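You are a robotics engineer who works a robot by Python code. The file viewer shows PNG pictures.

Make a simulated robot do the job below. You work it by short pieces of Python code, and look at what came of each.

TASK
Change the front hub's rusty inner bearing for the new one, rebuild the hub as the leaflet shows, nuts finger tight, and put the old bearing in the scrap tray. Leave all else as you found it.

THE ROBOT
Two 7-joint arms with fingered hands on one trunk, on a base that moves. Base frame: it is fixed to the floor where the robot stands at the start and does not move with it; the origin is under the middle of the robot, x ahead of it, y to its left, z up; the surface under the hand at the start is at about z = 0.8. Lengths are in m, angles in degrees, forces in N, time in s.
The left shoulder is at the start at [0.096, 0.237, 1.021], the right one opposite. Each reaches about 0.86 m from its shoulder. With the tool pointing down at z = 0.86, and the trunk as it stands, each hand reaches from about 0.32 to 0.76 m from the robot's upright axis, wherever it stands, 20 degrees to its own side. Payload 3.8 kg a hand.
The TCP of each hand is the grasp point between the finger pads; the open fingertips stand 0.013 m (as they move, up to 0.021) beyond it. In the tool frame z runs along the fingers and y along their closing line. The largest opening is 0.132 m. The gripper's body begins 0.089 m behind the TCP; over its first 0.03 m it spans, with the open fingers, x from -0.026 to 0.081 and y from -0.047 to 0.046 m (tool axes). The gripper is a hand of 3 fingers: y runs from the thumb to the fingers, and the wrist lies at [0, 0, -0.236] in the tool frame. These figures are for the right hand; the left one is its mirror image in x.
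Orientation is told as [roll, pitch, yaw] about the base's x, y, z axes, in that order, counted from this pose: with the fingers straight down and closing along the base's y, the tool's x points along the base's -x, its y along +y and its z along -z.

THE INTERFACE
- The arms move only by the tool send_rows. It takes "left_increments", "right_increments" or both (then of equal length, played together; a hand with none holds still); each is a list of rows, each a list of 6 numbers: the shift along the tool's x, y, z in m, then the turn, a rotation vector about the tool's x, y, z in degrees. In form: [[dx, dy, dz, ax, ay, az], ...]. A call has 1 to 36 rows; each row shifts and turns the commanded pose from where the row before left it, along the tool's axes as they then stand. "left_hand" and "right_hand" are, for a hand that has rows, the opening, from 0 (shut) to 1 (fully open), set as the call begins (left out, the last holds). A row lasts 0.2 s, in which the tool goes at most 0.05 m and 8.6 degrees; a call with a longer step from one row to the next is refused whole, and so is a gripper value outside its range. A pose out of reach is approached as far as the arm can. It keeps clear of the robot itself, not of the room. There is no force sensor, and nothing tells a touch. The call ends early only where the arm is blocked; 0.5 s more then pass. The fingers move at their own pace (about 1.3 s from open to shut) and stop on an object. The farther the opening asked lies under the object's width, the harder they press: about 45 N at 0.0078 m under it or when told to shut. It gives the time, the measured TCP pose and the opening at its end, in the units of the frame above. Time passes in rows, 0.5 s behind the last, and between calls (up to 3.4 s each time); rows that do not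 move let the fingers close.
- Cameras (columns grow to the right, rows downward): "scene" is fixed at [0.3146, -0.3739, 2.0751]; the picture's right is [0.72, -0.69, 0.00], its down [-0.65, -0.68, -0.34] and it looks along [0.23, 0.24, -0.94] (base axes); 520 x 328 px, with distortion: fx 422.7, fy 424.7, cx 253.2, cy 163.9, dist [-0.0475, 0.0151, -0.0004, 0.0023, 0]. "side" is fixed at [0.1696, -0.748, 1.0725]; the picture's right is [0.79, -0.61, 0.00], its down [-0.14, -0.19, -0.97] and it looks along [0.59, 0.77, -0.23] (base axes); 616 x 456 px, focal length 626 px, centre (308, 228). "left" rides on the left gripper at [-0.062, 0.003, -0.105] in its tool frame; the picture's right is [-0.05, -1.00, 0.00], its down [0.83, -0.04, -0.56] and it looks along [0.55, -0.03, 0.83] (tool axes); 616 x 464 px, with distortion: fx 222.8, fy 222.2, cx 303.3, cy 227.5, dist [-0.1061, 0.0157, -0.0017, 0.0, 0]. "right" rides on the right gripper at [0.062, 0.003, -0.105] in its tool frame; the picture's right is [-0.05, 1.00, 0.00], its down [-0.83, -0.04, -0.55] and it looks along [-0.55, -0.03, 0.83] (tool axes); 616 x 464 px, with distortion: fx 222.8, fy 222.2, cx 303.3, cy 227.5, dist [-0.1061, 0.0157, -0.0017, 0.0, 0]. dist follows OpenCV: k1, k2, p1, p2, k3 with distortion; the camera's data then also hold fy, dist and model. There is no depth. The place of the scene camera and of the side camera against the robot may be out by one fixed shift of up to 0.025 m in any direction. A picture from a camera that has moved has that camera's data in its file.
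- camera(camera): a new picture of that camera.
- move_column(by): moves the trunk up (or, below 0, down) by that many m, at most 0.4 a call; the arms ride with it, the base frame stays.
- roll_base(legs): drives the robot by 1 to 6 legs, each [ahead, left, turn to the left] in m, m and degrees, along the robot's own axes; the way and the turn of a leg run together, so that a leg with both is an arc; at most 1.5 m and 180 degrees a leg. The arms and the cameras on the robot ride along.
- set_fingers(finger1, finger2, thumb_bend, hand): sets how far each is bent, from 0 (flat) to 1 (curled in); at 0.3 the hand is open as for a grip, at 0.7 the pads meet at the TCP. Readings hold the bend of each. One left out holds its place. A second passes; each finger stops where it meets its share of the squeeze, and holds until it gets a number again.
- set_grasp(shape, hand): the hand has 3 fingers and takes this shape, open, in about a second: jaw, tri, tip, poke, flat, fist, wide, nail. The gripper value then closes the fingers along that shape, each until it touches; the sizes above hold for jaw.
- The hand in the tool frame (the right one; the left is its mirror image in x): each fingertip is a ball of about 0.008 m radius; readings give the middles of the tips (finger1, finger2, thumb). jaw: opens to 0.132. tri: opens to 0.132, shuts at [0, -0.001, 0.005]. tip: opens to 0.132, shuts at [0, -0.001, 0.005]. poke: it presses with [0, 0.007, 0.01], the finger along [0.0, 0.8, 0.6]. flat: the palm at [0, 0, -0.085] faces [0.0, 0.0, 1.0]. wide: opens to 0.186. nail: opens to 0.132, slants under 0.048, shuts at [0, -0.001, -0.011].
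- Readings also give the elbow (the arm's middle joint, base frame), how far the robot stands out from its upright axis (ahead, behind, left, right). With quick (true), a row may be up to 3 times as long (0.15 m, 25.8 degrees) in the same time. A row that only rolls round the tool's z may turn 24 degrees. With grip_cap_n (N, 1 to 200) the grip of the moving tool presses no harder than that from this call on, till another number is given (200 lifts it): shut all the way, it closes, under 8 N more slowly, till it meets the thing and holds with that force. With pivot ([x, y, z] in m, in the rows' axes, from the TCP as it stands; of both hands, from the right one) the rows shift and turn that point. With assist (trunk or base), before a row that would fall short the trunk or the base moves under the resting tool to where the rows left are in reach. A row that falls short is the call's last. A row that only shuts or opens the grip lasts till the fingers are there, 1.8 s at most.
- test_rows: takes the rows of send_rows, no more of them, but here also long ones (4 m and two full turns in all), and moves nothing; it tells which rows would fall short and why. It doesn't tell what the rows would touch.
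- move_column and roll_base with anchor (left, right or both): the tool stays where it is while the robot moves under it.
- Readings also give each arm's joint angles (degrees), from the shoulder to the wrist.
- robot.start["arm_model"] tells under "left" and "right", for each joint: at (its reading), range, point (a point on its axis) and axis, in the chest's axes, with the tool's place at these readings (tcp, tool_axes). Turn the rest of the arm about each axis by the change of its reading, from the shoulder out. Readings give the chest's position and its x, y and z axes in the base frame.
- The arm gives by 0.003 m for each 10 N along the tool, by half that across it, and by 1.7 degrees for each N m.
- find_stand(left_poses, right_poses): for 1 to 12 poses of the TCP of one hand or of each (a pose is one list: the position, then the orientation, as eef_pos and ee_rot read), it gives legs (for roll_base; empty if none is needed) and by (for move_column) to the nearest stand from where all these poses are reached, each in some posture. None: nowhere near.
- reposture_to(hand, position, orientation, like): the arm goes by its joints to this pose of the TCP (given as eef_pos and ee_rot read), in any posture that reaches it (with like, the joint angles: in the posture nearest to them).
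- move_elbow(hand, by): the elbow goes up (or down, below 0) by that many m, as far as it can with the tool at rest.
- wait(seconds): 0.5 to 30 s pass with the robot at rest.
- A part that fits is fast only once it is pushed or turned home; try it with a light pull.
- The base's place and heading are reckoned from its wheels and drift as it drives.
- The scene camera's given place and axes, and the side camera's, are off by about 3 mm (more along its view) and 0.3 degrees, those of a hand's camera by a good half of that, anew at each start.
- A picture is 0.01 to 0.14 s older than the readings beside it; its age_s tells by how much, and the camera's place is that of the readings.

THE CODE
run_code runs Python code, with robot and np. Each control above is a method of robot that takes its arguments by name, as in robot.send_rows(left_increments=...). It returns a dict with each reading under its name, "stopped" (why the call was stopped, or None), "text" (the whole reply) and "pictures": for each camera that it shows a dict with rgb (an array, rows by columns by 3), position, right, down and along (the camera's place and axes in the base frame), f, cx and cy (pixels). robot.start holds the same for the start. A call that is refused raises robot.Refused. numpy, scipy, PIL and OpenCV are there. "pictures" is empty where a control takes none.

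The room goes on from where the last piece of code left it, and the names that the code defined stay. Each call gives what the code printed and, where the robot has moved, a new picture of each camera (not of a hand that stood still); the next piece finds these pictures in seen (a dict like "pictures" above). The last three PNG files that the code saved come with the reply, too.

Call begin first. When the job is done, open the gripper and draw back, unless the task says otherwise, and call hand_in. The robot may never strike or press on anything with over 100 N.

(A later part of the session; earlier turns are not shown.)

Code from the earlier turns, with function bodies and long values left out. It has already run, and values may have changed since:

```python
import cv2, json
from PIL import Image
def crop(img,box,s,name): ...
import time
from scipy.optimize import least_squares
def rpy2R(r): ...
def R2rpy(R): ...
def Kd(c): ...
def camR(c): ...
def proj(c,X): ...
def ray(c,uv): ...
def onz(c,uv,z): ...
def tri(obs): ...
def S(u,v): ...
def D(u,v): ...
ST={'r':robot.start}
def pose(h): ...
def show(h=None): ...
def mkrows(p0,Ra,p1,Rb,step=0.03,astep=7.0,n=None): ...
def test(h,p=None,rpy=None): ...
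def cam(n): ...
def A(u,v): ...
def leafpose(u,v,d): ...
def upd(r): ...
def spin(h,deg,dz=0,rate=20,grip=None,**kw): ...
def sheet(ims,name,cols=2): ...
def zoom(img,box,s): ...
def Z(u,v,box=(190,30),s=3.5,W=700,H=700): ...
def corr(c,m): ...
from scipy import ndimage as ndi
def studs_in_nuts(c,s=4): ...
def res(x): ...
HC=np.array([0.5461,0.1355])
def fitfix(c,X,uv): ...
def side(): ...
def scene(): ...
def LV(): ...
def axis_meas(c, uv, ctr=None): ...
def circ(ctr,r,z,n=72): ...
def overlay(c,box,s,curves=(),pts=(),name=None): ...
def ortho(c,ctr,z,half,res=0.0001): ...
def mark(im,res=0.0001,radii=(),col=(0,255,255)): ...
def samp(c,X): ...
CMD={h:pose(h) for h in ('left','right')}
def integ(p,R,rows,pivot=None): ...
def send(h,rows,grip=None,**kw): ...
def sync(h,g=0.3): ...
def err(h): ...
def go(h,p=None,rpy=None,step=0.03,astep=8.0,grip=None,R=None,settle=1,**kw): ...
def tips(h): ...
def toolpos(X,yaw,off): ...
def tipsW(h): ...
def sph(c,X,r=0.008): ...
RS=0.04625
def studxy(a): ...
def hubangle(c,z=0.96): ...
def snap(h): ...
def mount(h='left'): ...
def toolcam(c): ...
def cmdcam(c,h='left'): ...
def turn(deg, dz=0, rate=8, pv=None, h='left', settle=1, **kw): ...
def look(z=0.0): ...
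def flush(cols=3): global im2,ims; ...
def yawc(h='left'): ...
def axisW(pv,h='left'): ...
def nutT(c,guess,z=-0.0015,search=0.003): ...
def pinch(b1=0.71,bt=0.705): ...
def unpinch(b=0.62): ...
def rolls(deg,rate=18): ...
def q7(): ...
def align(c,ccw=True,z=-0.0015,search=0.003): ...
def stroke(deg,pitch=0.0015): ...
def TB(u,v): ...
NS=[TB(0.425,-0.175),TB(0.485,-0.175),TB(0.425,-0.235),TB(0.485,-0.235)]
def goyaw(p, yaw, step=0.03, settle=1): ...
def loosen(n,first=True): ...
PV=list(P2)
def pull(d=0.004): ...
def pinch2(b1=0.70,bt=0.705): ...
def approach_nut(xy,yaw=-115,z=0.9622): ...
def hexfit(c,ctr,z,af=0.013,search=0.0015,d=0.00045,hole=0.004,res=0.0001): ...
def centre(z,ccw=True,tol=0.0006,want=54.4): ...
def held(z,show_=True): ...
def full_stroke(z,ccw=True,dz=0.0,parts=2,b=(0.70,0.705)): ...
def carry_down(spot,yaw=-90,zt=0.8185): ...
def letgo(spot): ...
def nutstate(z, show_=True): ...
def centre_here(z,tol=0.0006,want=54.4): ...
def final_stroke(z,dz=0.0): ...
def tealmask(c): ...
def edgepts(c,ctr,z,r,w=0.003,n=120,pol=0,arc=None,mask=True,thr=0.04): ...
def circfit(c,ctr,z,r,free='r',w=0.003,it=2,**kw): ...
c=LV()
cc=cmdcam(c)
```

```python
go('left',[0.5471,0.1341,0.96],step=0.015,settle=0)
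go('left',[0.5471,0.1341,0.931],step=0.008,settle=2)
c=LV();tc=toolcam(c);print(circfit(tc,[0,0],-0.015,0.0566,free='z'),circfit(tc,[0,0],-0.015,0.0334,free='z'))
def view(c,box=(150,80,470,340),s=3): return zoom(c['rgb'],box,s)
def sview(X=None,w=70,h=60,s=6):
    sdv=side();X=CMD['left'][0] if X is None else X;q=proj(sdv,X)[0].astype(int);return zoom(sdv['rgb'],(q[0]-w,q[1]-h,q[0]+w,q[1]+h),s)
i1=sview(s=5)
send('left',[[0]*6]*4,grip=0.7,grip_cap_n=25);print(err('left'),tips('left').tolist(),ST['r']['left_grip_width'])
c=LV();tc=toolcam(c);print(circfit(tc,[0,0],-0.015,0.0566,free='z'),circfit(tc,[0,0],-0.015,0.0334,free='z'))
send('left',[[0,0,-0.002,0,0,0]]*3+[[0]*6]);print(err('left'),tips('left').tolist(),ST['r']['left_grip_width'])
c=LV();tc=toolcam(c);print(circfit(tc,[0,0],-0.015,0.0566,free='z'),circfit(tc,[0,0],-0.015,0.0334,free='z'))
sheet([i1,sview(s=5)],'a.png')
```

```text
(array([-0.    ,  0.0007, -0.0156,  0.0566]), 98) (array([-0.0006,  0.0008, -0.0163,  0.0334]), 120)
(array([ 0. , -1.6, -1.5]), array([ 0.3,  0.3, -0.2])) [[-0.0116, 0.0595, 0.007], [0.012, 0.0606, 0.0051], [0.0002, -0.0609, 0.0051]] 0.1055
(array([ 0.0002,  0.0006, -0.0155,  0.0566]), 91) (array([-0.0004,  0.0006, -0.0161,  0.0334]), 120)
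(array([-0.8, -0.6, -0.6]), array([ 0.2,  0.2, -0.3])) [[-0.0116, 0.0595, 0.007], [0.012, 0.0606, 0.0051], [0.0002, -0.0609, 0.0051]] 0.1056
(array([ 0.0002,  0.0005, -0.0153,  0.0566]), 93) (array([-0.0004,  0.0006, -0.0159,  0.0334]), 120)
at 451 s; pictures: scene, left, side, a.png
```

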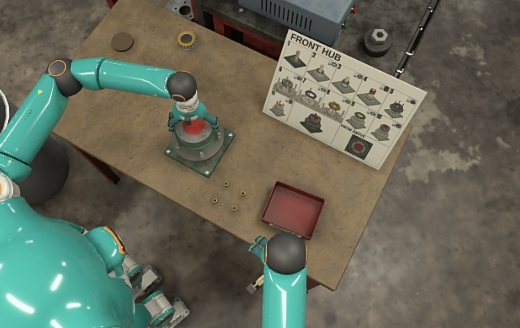

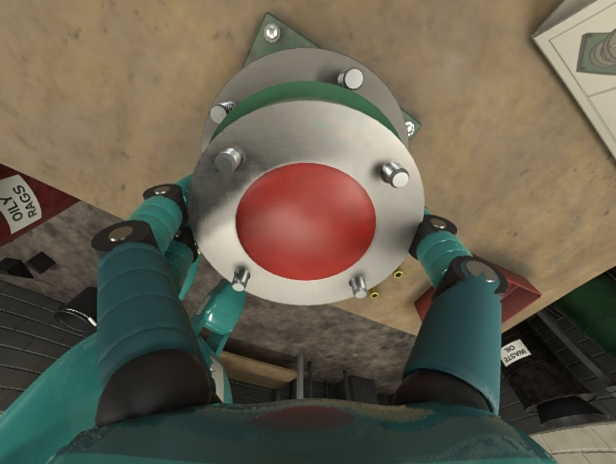

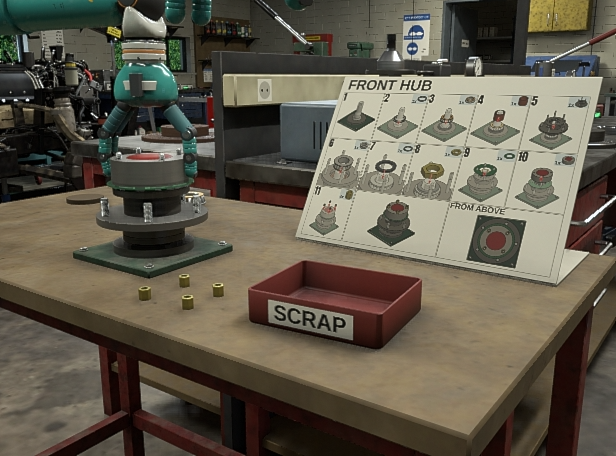

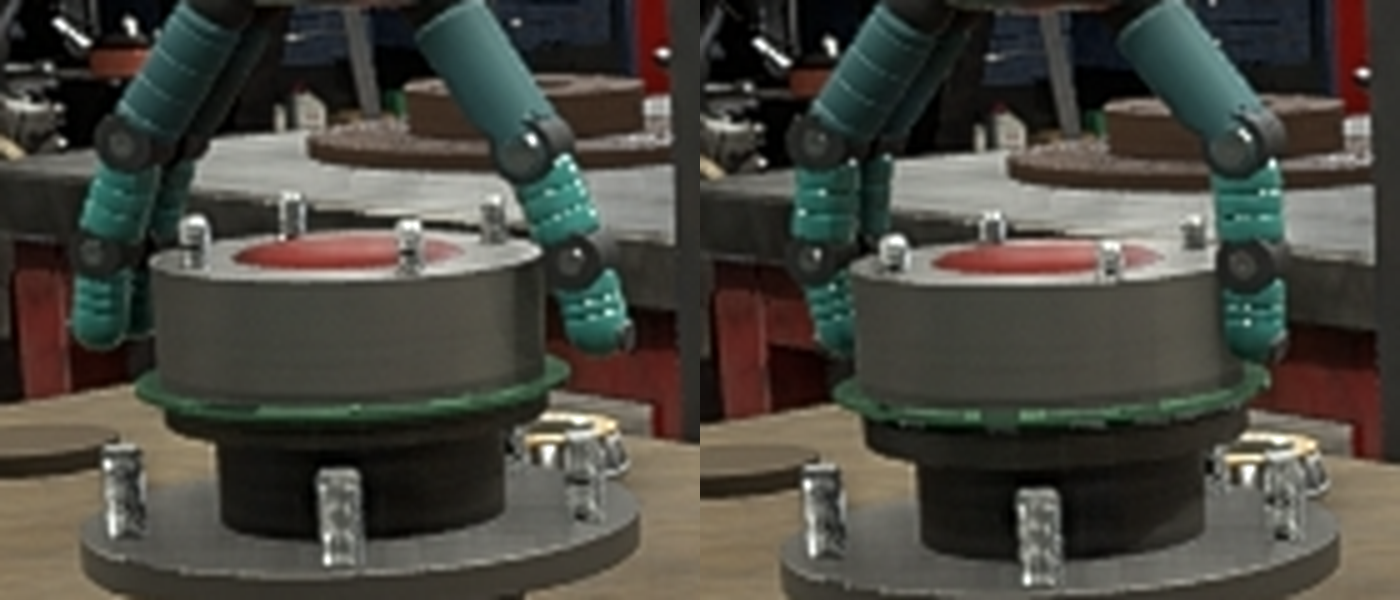

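```python
send('left',[[0,0,-0.002,0,0,0]]*6+[[0]*6]);print(err('left'),tips('left').tolist(),ST['r']['left_grip_width'])
c=LV();tc=toolcam(c);print(circfit(tc,[0,0],-0.015,0.0566,free='z'))
Image.fromarray(sview(np.r_[HC,0.925],60,45,11)).save('a.png')
```

```text
(array([-0.1, -0.5, -0.9]), array([ 0.2,  0.2, -0.3])) [[-0.0116, 0.0595, 0.007], [0.012, 0.0606, 0.0051], [0.0002, -0.0609, 0.0051]] 0.1056
(array([ 0.0002,  0.0005, -0.0151,  0.0566]), 91)
at 453 s; pictures: scene, left, side, a.png
```

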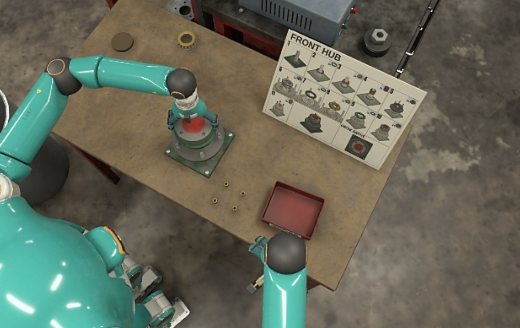

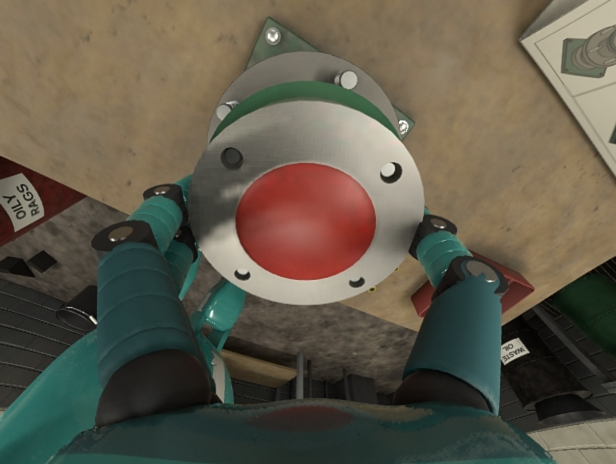

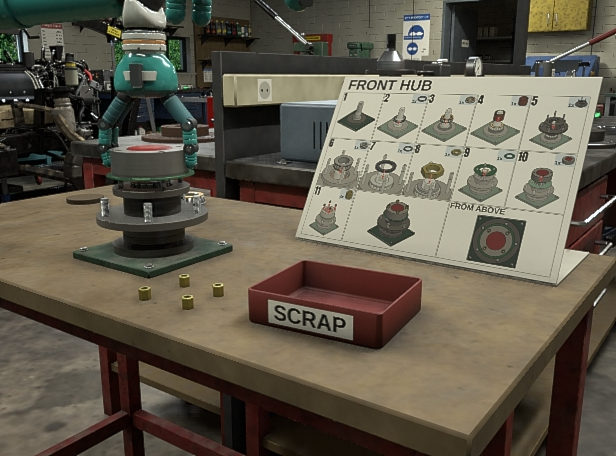

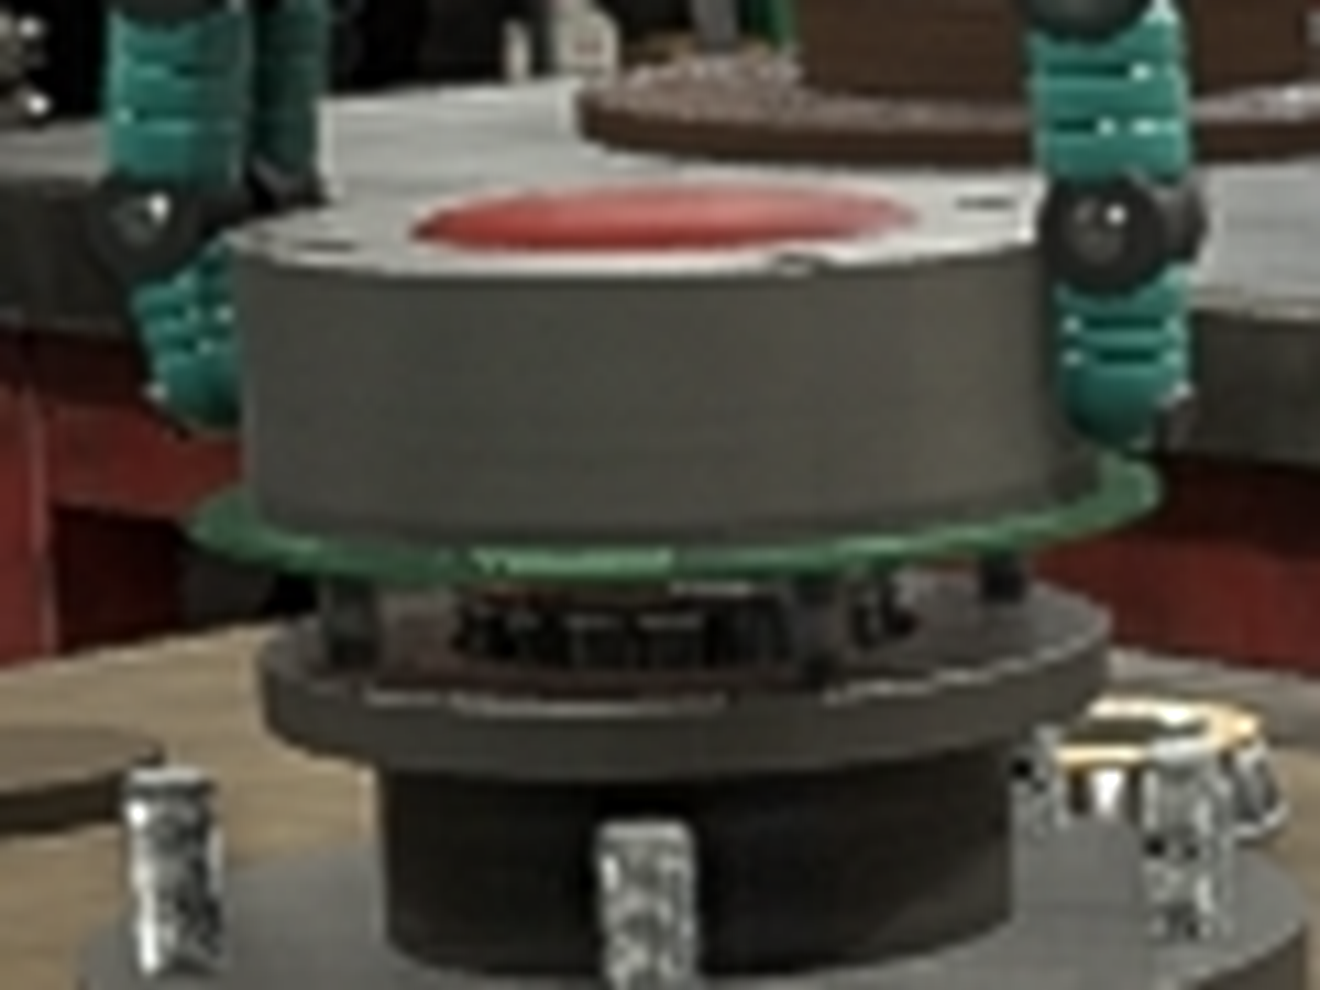

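```python
send('left',[[0,0,-0.003,0,0,0]]*9+[[0]*6]);print(CMD['left'][0],err('left'))
i1=sview(np.r_[HC,0.945],60,55,5.5)
t0=time.time();upd(robot.wait(seconds=12));print(time.time()-t0)
c=LV();tc=toolcam(c);print(circfit(tc,[0,0],-0.015,0.0566,free='z'))
sheet([i1,sview(np.r_[HC,0.945],60,55,5.5)],'a.png')
```

```text
[0.5471 0.1341 0.976 ] (array([ 1.,  0., -0.]), array([ 0.2,  0.2, -0.3]))
12.957359790802002
(array([ 0.0003,  0.0004, -0.0151,  0.0566]), 90)
at 467 s; pictures: scene, left, side, a.png
```

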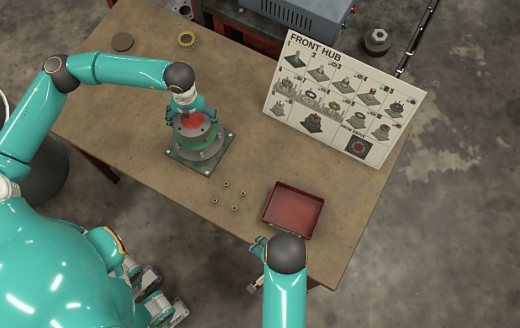

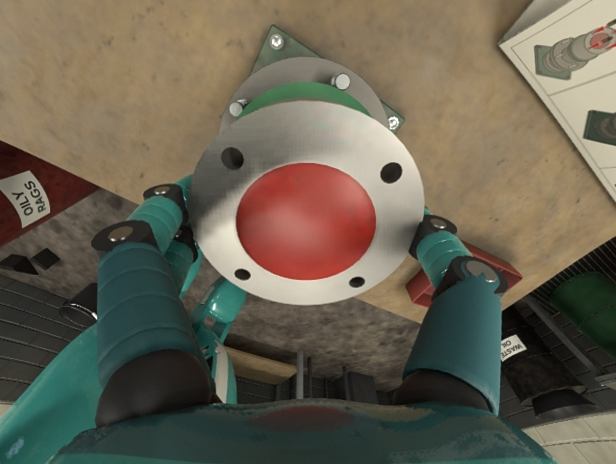

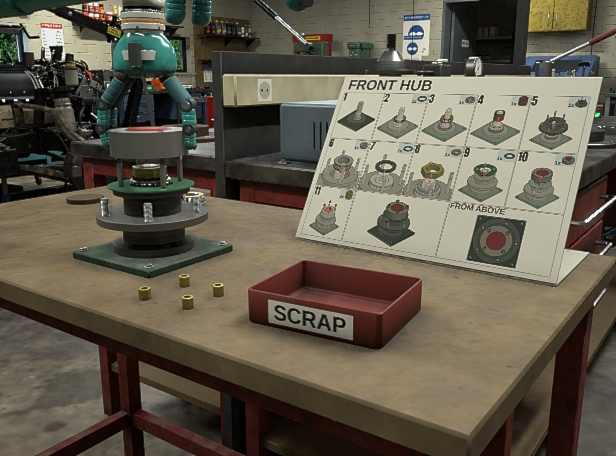

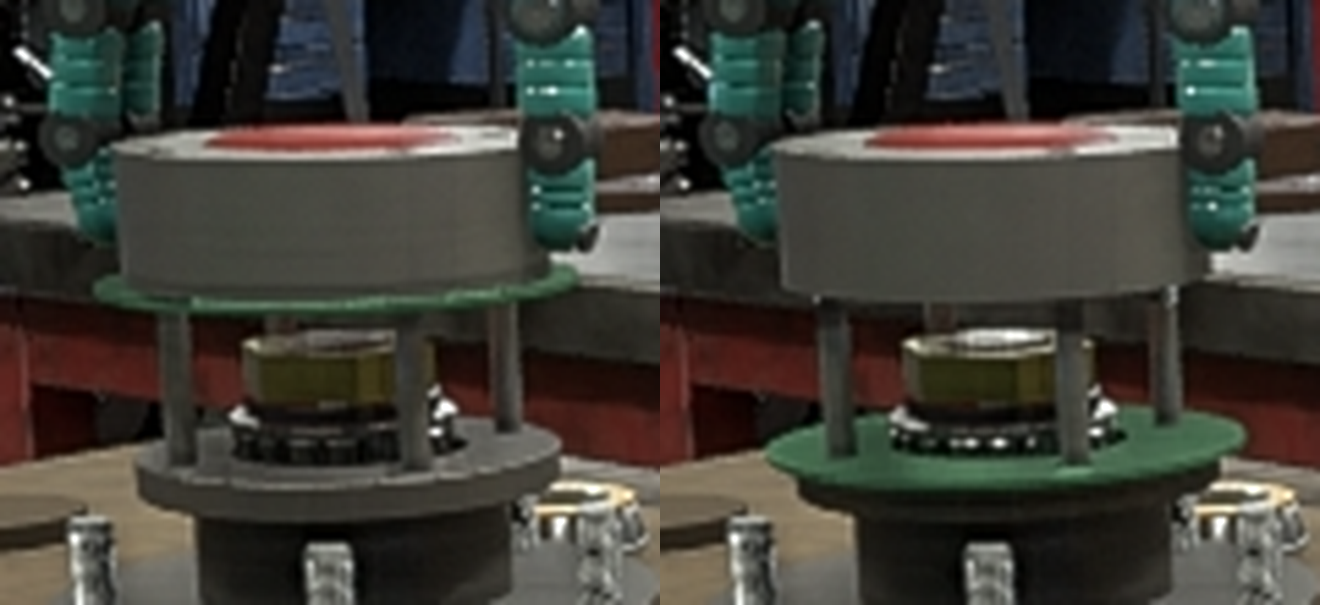

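```python
send('left',[[0,0,-0.004,0,0,0]]*4+[[0,0,-0.01,0,0,0]]*2+[[0]*6]);print(CMD['left'][0],err('left'))
CAPS=TB(0.47,0.38);print(CAPS)
test('left',[*CAPS,0.83],[0,0,45])
go('left',[*CAPS,1.01],step=0.025,settle=0)
go('left',[*CAPS,0.835],step=0.02,settle=2);show('left');print(err('left'))
Image.fromarray(sview(None,60,55,8)).save('a.png')
```

```text
[0.5471 0.1341 1.012 ] (array([0. , 0. , 0.3]), array([ 0.2,  0.2, -0.2]))
[0.3366 0.502 ]
every row is in reach
left fingertips at the last pose, as now bent (base frame): [[0.304, 0.552, 0.821], [0.287, 0.535, 0.822], [0.381, 0.458, 0.823]]
left [0.3367, 0.5029, 0.8356] [0.3, 0.0, 44.7] w 0.1053 jaw bend [0.39, 0.39, 0.38] q [64.5, 110.1, -78.7, 112.3, -82.5, 55.7, -27.7] elb [0.0927, 0.5484, 1.2355]
(array([0.1, 0.9, 0.6]), array([ 0.2,  0.2, -0.3]))
at 475 s; pictures: scene, left, side, a.png
```

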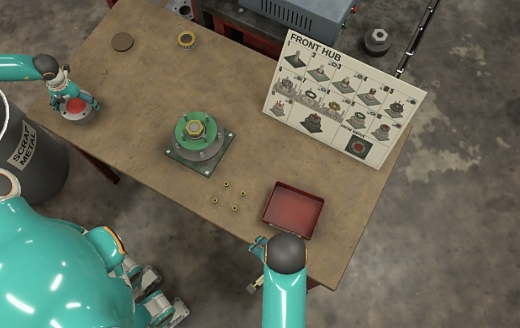

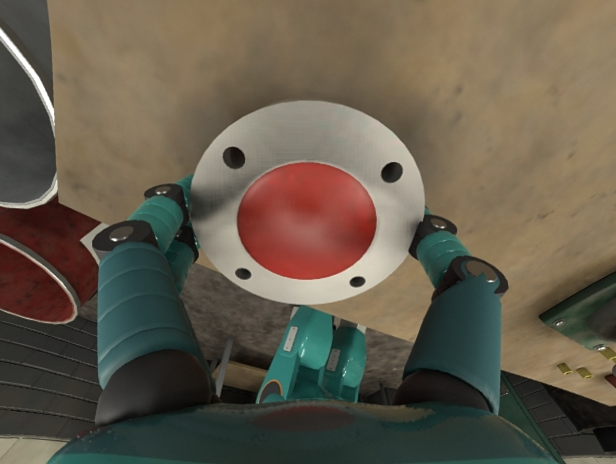

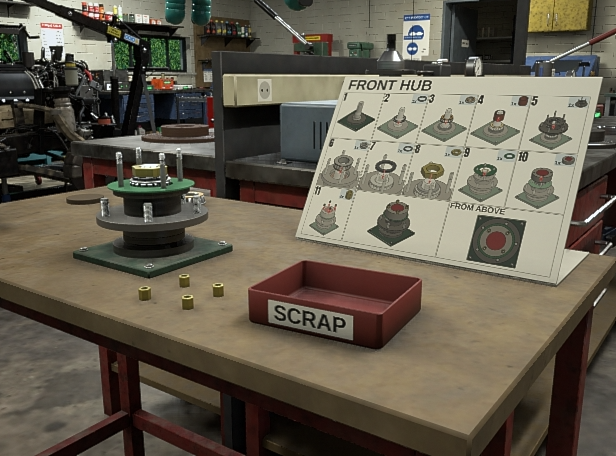

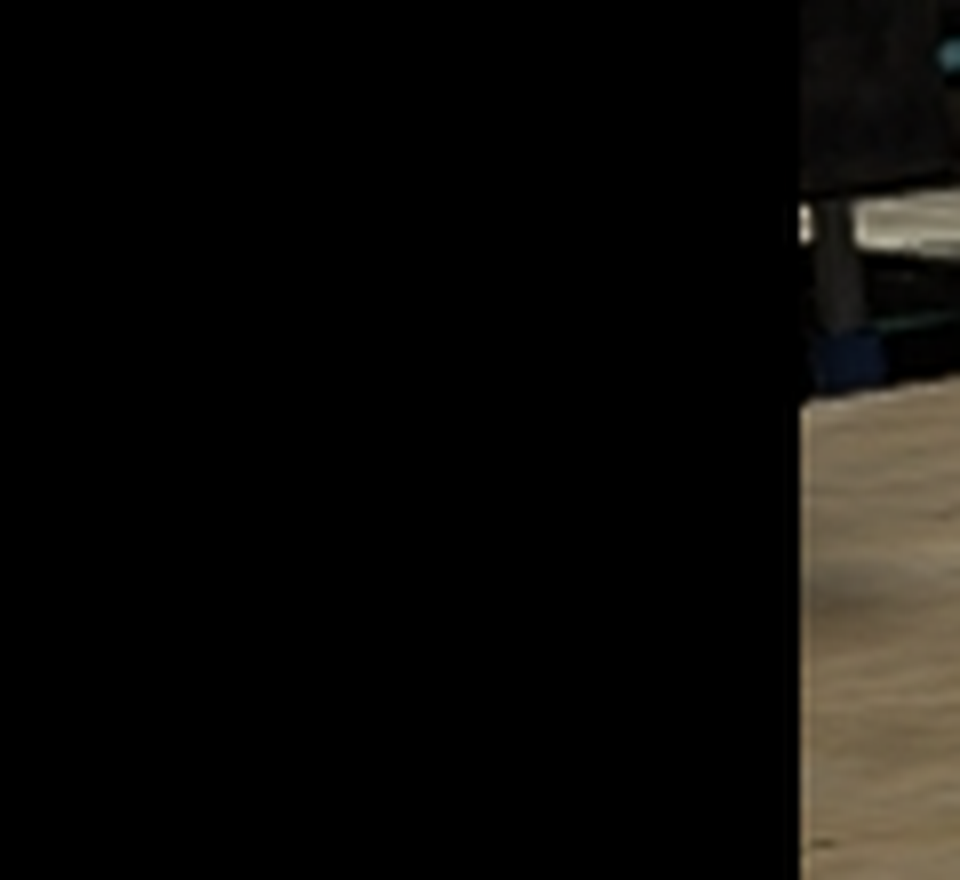

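```python
for z in (0.826,0.823,0.821):
    go('left',[*CAPS,z],step=0.003,settle=1);c=LV();print(z,err('left'),circfit(toolcam(c),[0,0],-0.015,0.0566,free='z'))
```

```text
0.826 (array([ 1.1,  1.5, -1. ]), array([ 0.2,  0.2, -0.3])) (array([ 0.0002,  0.0001, -0.0149,  0.0566]), 86)
0.823 (array([0.7, 1.1, 0.9]), array([ 0.2,  0.2, -0.3])) (array([ 0.0002, -0.0001, -0.0148,  0.0566]), 85)
0.821 (array([0.7, 1.4, 1.3]), array([ 0.3,  0.3, -0.2])) (array([ 0.0003, -0.0001, -0.0145,  0.0566]), 96)
at 477 s; pictures: scene, left, side
```

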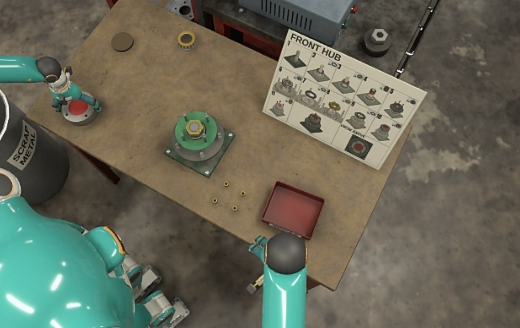

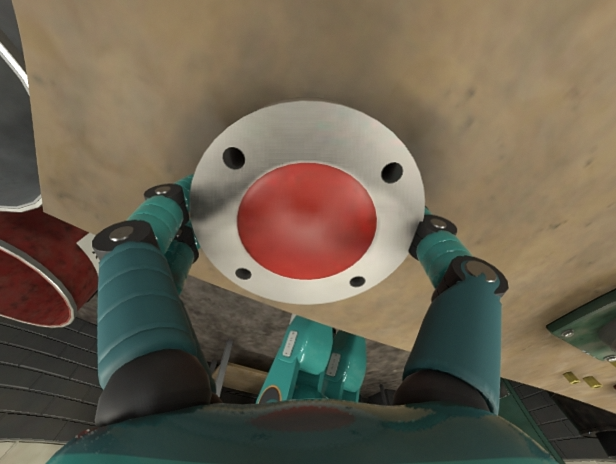

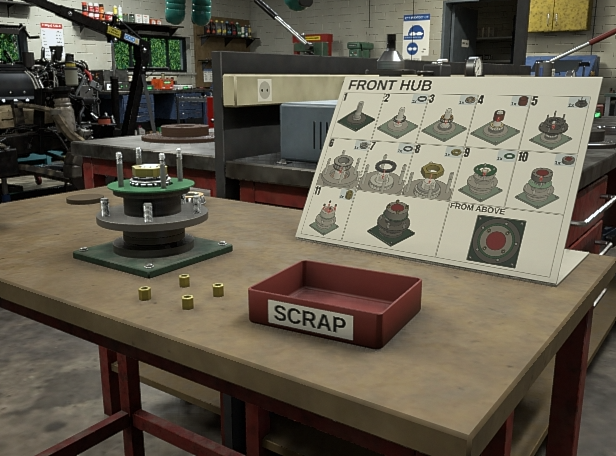

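```python
go('left',[*CAPS,0.819],step=0.003,settle=1);c=LV();print(err('left'),circfit(toolcam(c),[0,0],-0.015,0.0566,free='z'))
send('left',[[0]*6]*3,grip=1.0);c=LV();print(err('left'),circfit(toolcam(c),[0,0],-0.015,0.0566,free='z'))
go('left',[*CAPS,0.90],step=0.015,settle=2);c=LV();print(circfit(c,CAPS,0.837,0.0566,free='z'),circfit(cmdcam(c),CAPS,0.837,0.0566,free='z'))
go('left',[*CAPS,1.0],step=0.04,settle=0)
go('left',[HC[0],HC[1],1.0],step=0.04,settle=2)
c=LV();Image.fromarray(zoom(c['rgb'],(205,40,405,260),5.5)).save('a.png')
Image.fromarray(sview(np.r_[HC,0.925],60,40,11)).save('b.png')
```

```text
(array([0.6, 1.2, 2.8]), array([ 0.4,  0.3, -0.2])) (array([ 0.0002, -0.0001, -0.0148,  0.0566]), 96)
(array([0.4, 0.2, 0.2]), array([ 0.2,  0.1, -0.3])) (array([-0.001 , -0.0002, -0.0161,  0.0566]), 109)
(array([0.3378, 0.5028, 0.8362, 0.0566]), 120) (array([0.3367, 0.5021, 0.8346, 0.0566]), 120)
at 485 s; pictures: scene, left, side, a.png, b.png
```

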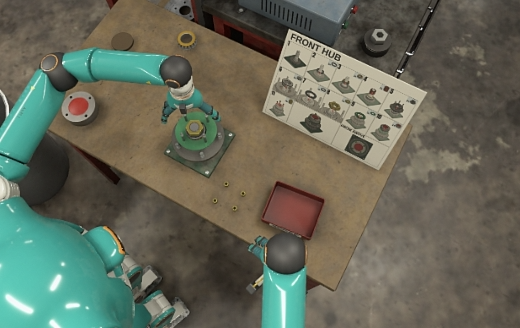

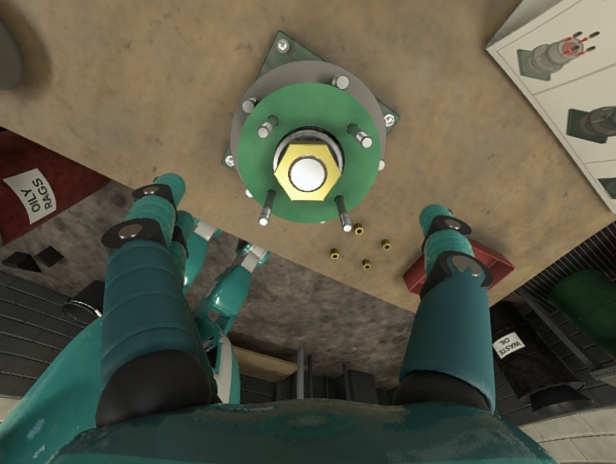

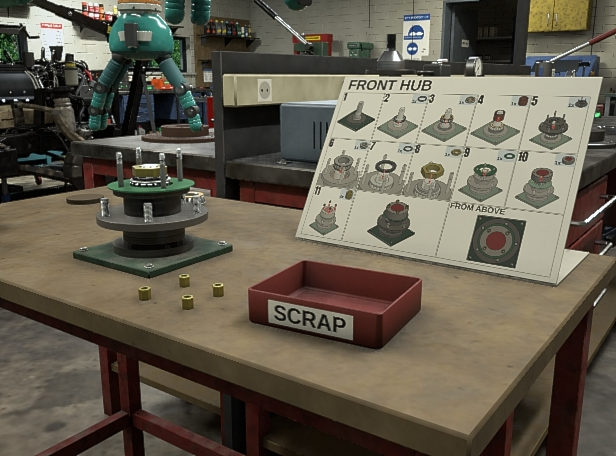

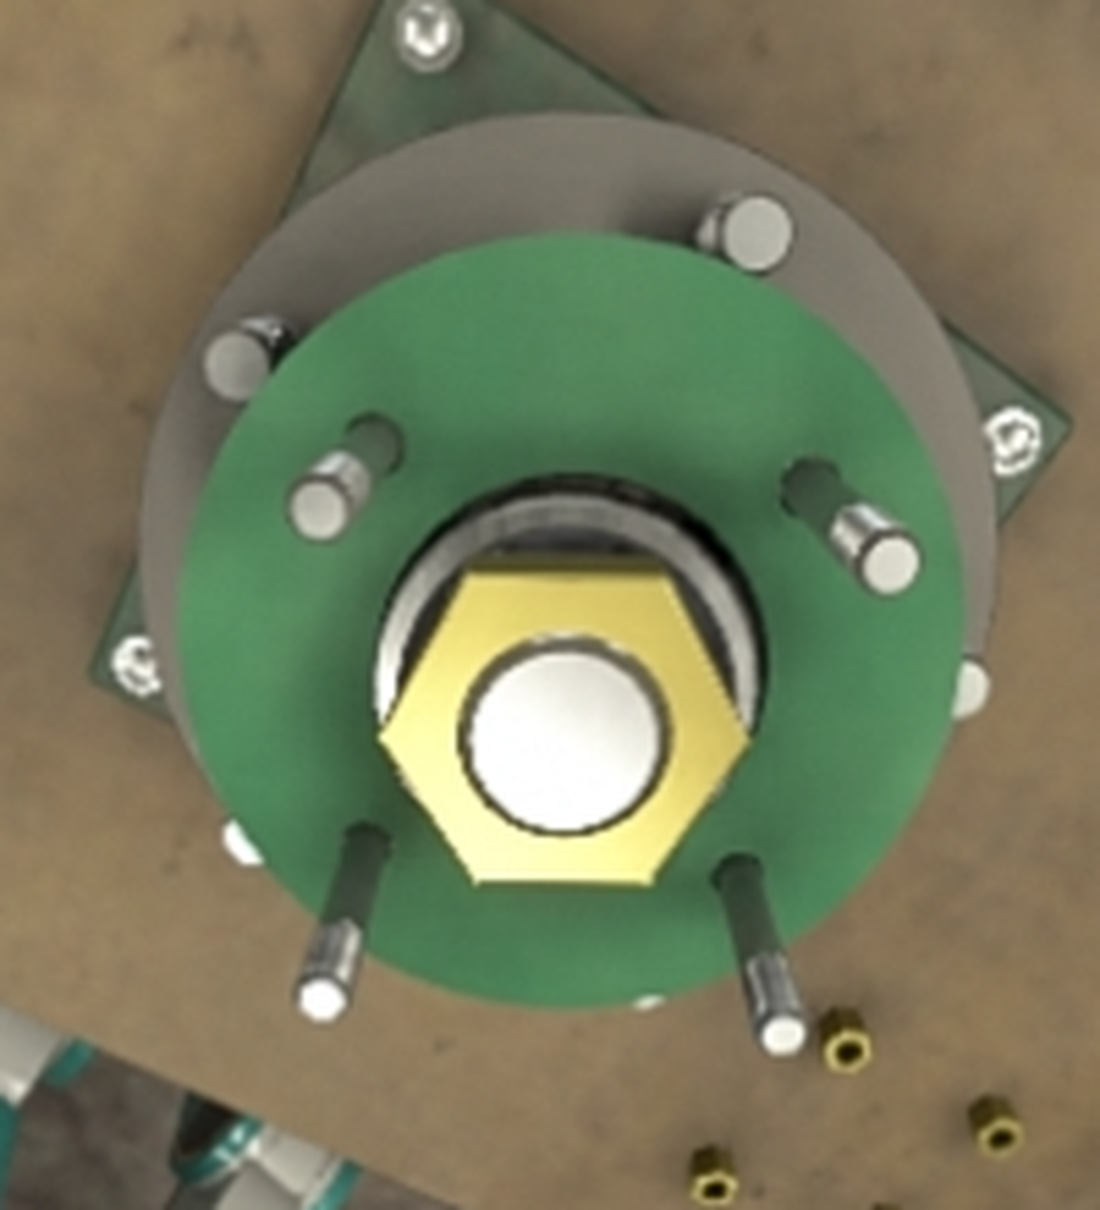

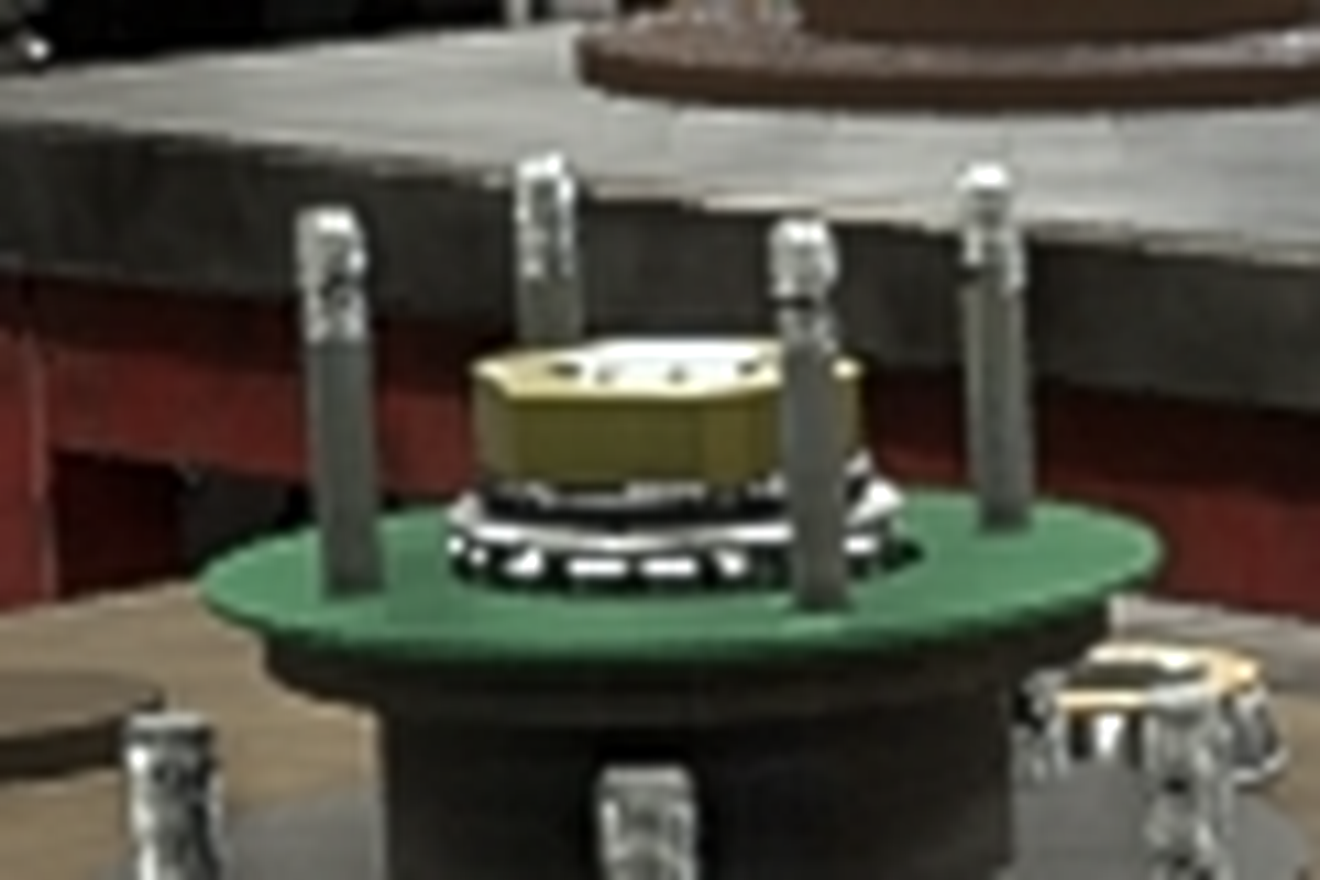

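```python
sdv=side();q=proj(sdv,np.r_[HC,0.925])[0].astype(int)
def SV(u,v,q=q,w=60,h=40,s=11): return (q[0]-w+(u+.5)/s-.5,q[1]-h+(v+.5)/s-.5)
for n,a in [('nutTL',(472,372)),('nutTR',(862,365)),('nutBL',(478,470)),('washL',(476,492)),('washR',(868,490)),('brgL',(447,520)),('brgR',(903,505)),('gL',(198,580)),('gR',(1164,548)),('flL',(266,665)),('flR',(1112,630))]: print(n,axis_meas(sdv,SV(*a)))
cc=cmdcam(c)
print('gasket',circfit(cc,HC,0.9075,0.065),'spindle',circfit(cc,HC,0.935,0.0135,w=0.0012,pol=-1),'nut',hexfit(cc,HC,0.9345,af=0.046,search=0.003,hole=0.015,res=0.0002,d=0.0007))
upd(robot.set_grasp(shape='wide',hand='left'));print(tips('left').tolist(),ST['r']['left_grip_width'])
send('left',[[0]*6]*3,grip=0.80);print(tips('left').tolist(),ST['r']['left_grip_width'])
Image.fromarray(sview(None,70,70,7)).save('a.png')
```

```text
nutTL (-0.0259, 0.9361)
nutTR (0.0261, 0.9354)
nutBL (-0.026, 0.9226)
washL (-0.0264, 0.9195)
washR (0.0261, 0.918)
brgL (-0.0305, 0.9158)
brgR (0.0307, 0.9157)
gL (-0.0636, 0.9088)
gR (0.0664, 0.9083)
flL (-0.0555, 0.8967)
flR (0.0587, 0.8969)
gasket (array([0.5486, 0.1335, 0.9075, 0.0635]), 92) spindle (array([0.5465, 0.1336, 0.935 , 0.0135]), 118) nut (array([0.5468, 0.1339]), 47.6, 15.8)
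[[-0.0128, 0.1016, -0.0125], [0.0108, 0.1014, -0.0123], [0.0001, -0.1012, -0.0151]] 0.1852
[[-0.0116, 0.0821, -0.0004], [0.0122, 0.0821, -0.0005], [-0.0002, -0.0826, -0.0011]] 0.1507
at 488 s; pictures: scene, left, side, a.png
```

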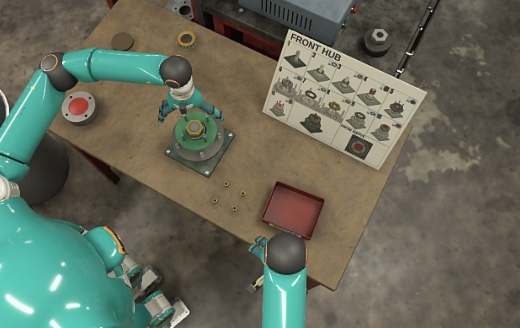

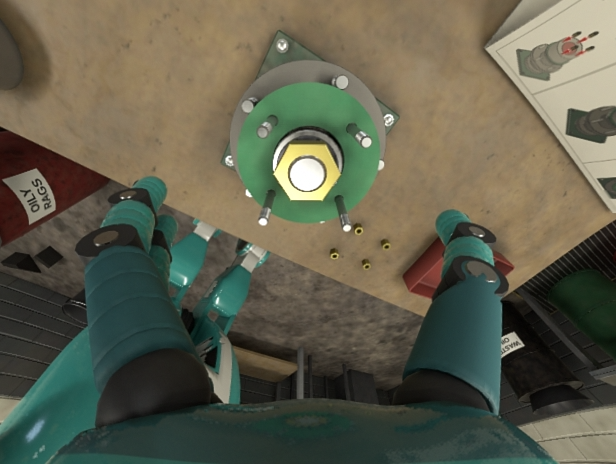

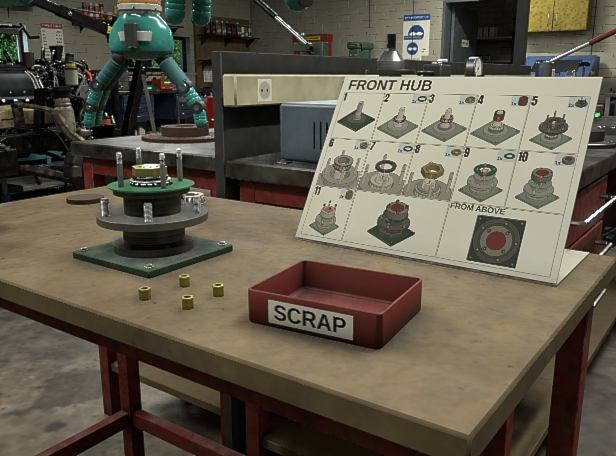

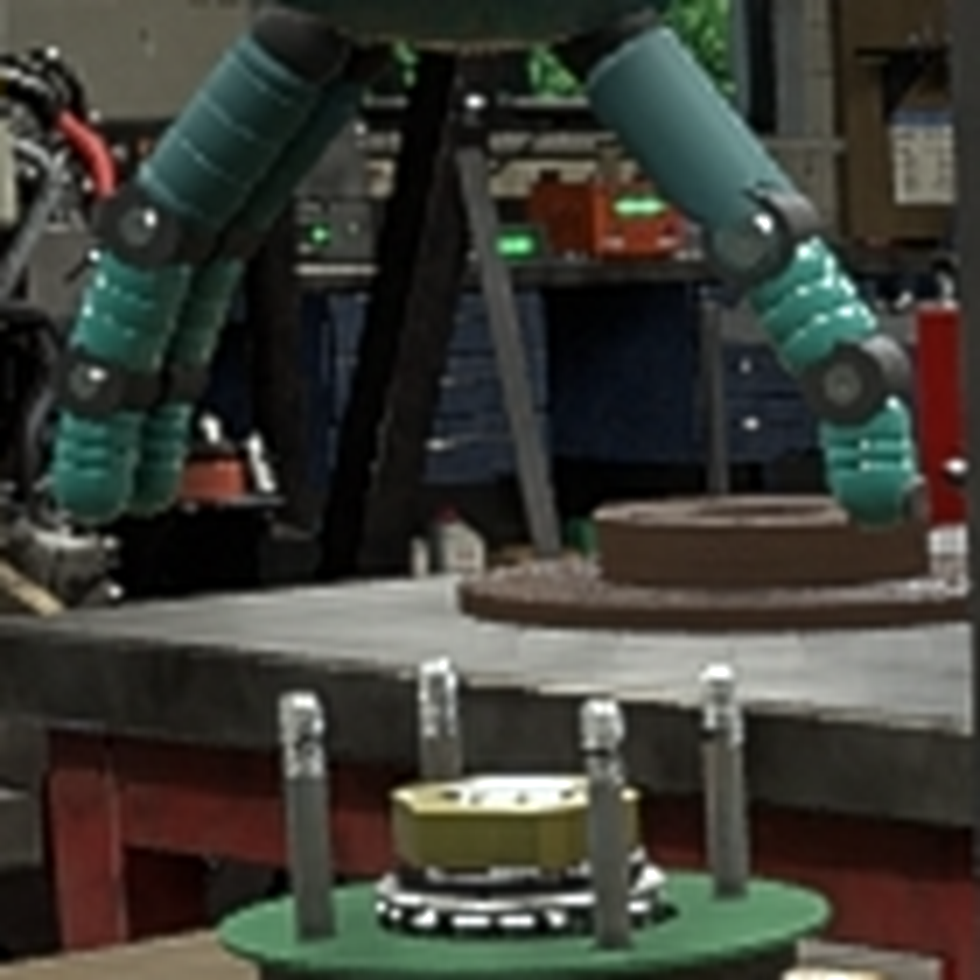

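```python
go('left',[0.5480,0.1340,0.95],step=0.015,settle=0)
go('left',[0.5480,0.1340,0.910],step=0.008,settle=2)
c=LV();tc=toolcam(c);g=circfit(tc,[0,0],0.002,0.064,free='z');print(g,circfit(tc,[0,0],0.002,0.064,free='r'))
i1=sview(np.r_[HC,0.925],62,45,5.5)
send('left',[[g[0][0],g[0][1],0,0,0,0]]+[[0]*6]*2,grip=0.72,grip_cap_n=6)
send('left',[[0]*6]*5,grip=0.63);print(err('left'),tips('left').tolist(),ST['r']['left_grip_width'])
c=LV();tc=toolcam(c);print(circfit(tc,[0,0],0.002,0.064,free='z'));i2=sview(np.r_[HC,0.925],62,45,5.5)
send('left',[[0,0,-0.002,0,0,0]]*3+[[0]*6]);print(err('left'),tips('left').tolist(),ST['r']['left_grip_width'])
c=LV();tc=toolcam(c);print(circfit(tc,[0,0],0.002,0.064,free='z'))
sheet([i1,i2,sview(np.r_[HC,0.925],62,45,5.5)],'a.png')
```

```text
(array([0.0006, 0.0008, 0.0013, 0.064 ]), 93) (array([0.001 , 0.0008, 0.002 , 0.0644]), 92)
(array([ 0.2, -0.3,  0.5]), array([ 0.2,  0.1, -0.3])) [[-0.0121, 0.0684, 0.0061], [0.0132, 0.0669, 0.0056], [0.0002, -0.0694, 0.0053]] 0.1216
(array([-0.0002, -0.    ,  0.0015,  0.064 ]), 81)
(array([-2.5,  0.1,  0.1]), array([ 0.2,  0.1, -0.2])) [[-0.0121, 0.0684, 0.0061], [0.0132, 0.0669, 0.0056], [0.0002, -0.0694, 0.0053]] 0.1211
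(array([-0.0006, -0.0003,  0.0022,  0.064 ]), 76)
at 494 s; pictures: scene, left, side, a.png
```

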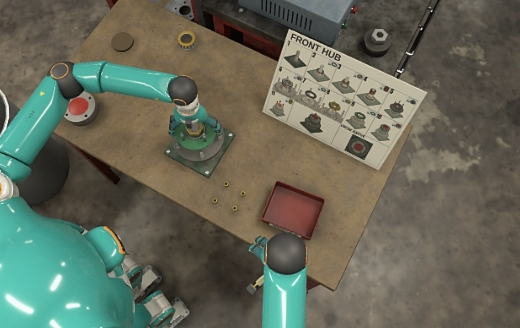

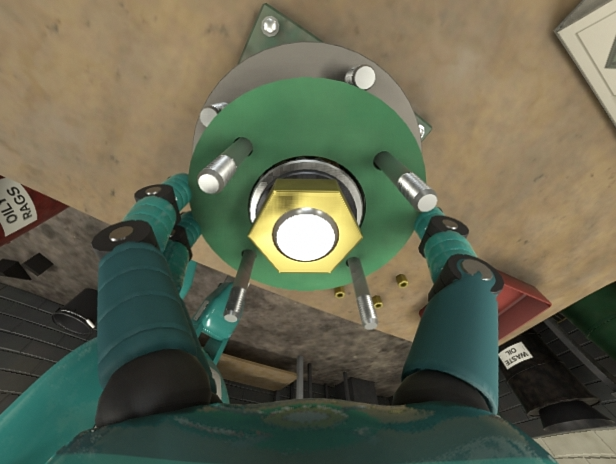

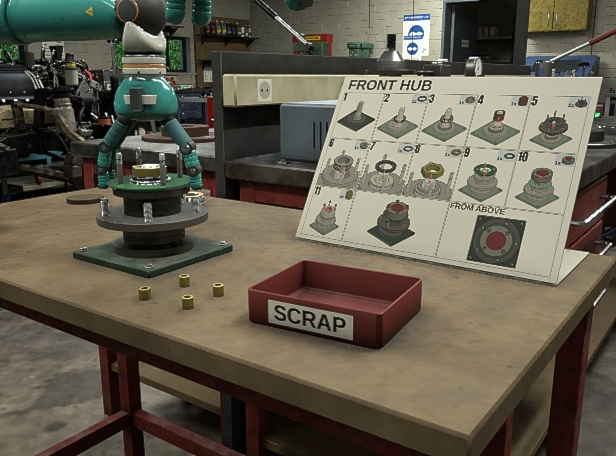

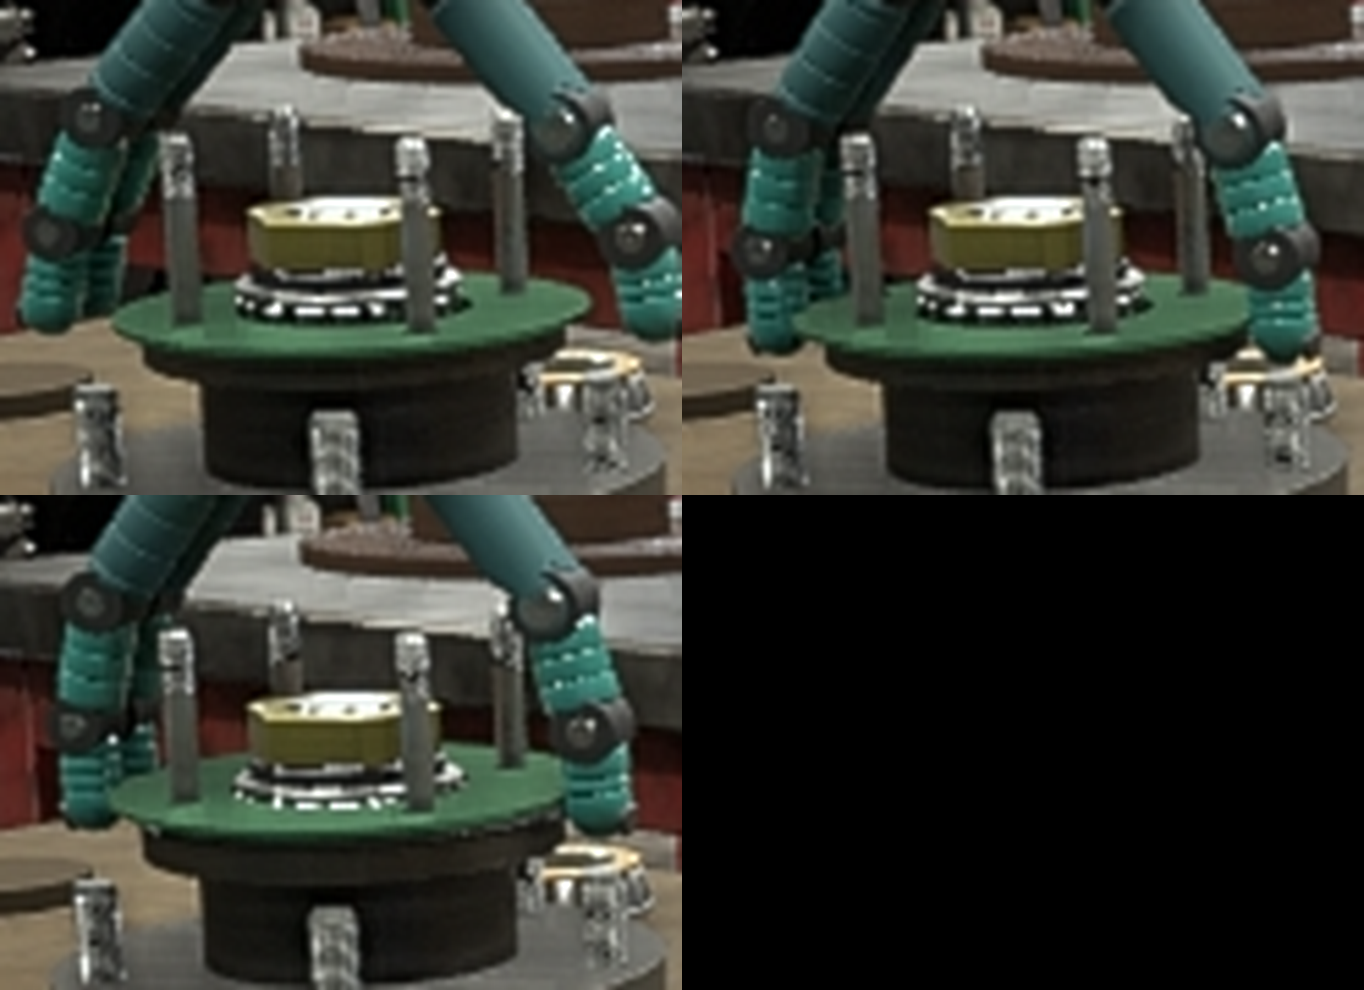

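```python
def circ3(c,x0,r,w=0.004,tilt=(0,0),**kw):
    # circle of known radius with tilt (z = z0 + sx*dx + sy*dy); x0=(x,y,z)
    x=np.array([*x0,*tilt],float);p=np.array(c['position'])
    for i in range(3):
        # sample around the present model
        a=np.linspace(0,2*np.pi,160,endpoint=False);ww=w if i==0 else min(w,0.002);rr=np.arange(-ww,ww+1e-9,0.0001)+r
        dx=np.cos(a)[:,None]*rr;dy=np.sin(a)[:,None]*rr
        X=np.stack([x[0]+dx,x[1]+dy,x[2]+x[3]*dx+x[4]*dy],-1);uv=proj(c,X.reshape(-1,3)).reshape(len(a),-1,2).astype(np.float32)
        im=np.log(cv2.remap(c['rgb'].astype(np.float32),uv[...,0],uv[...,1],cv2.INTER_CUBIC).clip(0,255)+25)
        if kw.get('green'): 
            g=-ndi.gaussian_filter1d(im[...,1]-im[...,0],3,axis=1,order=1,mode='nearest')*10;m=g
        else: m=np.linalg.norm(ndi.gaussian_filter1d(im,3,axis=1,order=1,mode='nearest')*10,axis=-1)
        k=m.argmax(1);ok=(m.max(1)>0.04)&(k>1)&(k<len(rr)-2)
        ok&=cv2.remap(tealmask(c).astype(np.uint8),uv[...,0],uv[...,1],cv2.INTER_NEAREST,borderValue=1).max(1)==0
        v=ray(c,uv[np.arange(len(a)),k][ok].astype(float))
        def f(t):
            n=np.array([-t[3],-t[4],1.]);Y=p+v*(((t[:3]-p)@n)/(v@n))[:,None];return (np.linalg.norm(Y-t[:3],axis=1)-r)*1000
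        s=least_squares(f,x,loss='cauchy',f_scale=0.25,x_scale=[1e-3]*3+[1e-2]*2);x=s.x
    return x[:3],np.degrees(x[3:]).round(1),int((abs(s.fun)<0.4).sum())
L=[]
for k in range(3):
    send('left',[[0,0,-0.003,0,0,0]]*4+[[0]*6]);c=LV();g=circ3(toolcam(c),[0,0,0.002],0.064,green=True);print(CMD['left'][0],g,tips('left').tolist())
    L.append(sview(np.r_[HC,0.935],62,45,5.5))
    if abs(g[0][2]-0.002)>0.003 or np.abs(g[1]).max()>7: break
sheet(L,'a.png')
```

```text
[0.547  0.1341 0.928 ] (array([-0.0003, -0.0001,  0.0019]), array([-0.1,  0.3]), 115) [[-0.0121, 0.0684, 0.0061], [0.0132, 0.0669, 0.0056], [0.0002, -0.0694, 0.0053]]
[0.547  0.1341 0.94  ] (array([-0.0001, -0.0002,  0.0016]), array([-0.2, -0.2]), 103) [[-0.0121, 0.0684, 0.0061], [0.0132, 0.0669, 0.0056], [0.0002, -0.0694, 0.0053]]
[0.547  0.1341 0.952 ] (array([-0.0001, -0.0002,  0.0016]), array([-0.3, -0.2]), 110) [[-0.0121, 0.0684, 0.0061], [0.0132, 0.0669, 0.0056], [0.0002, -0.0694, 0.0053]]
at 498 s; pictures: scene, left, side, a.png
```

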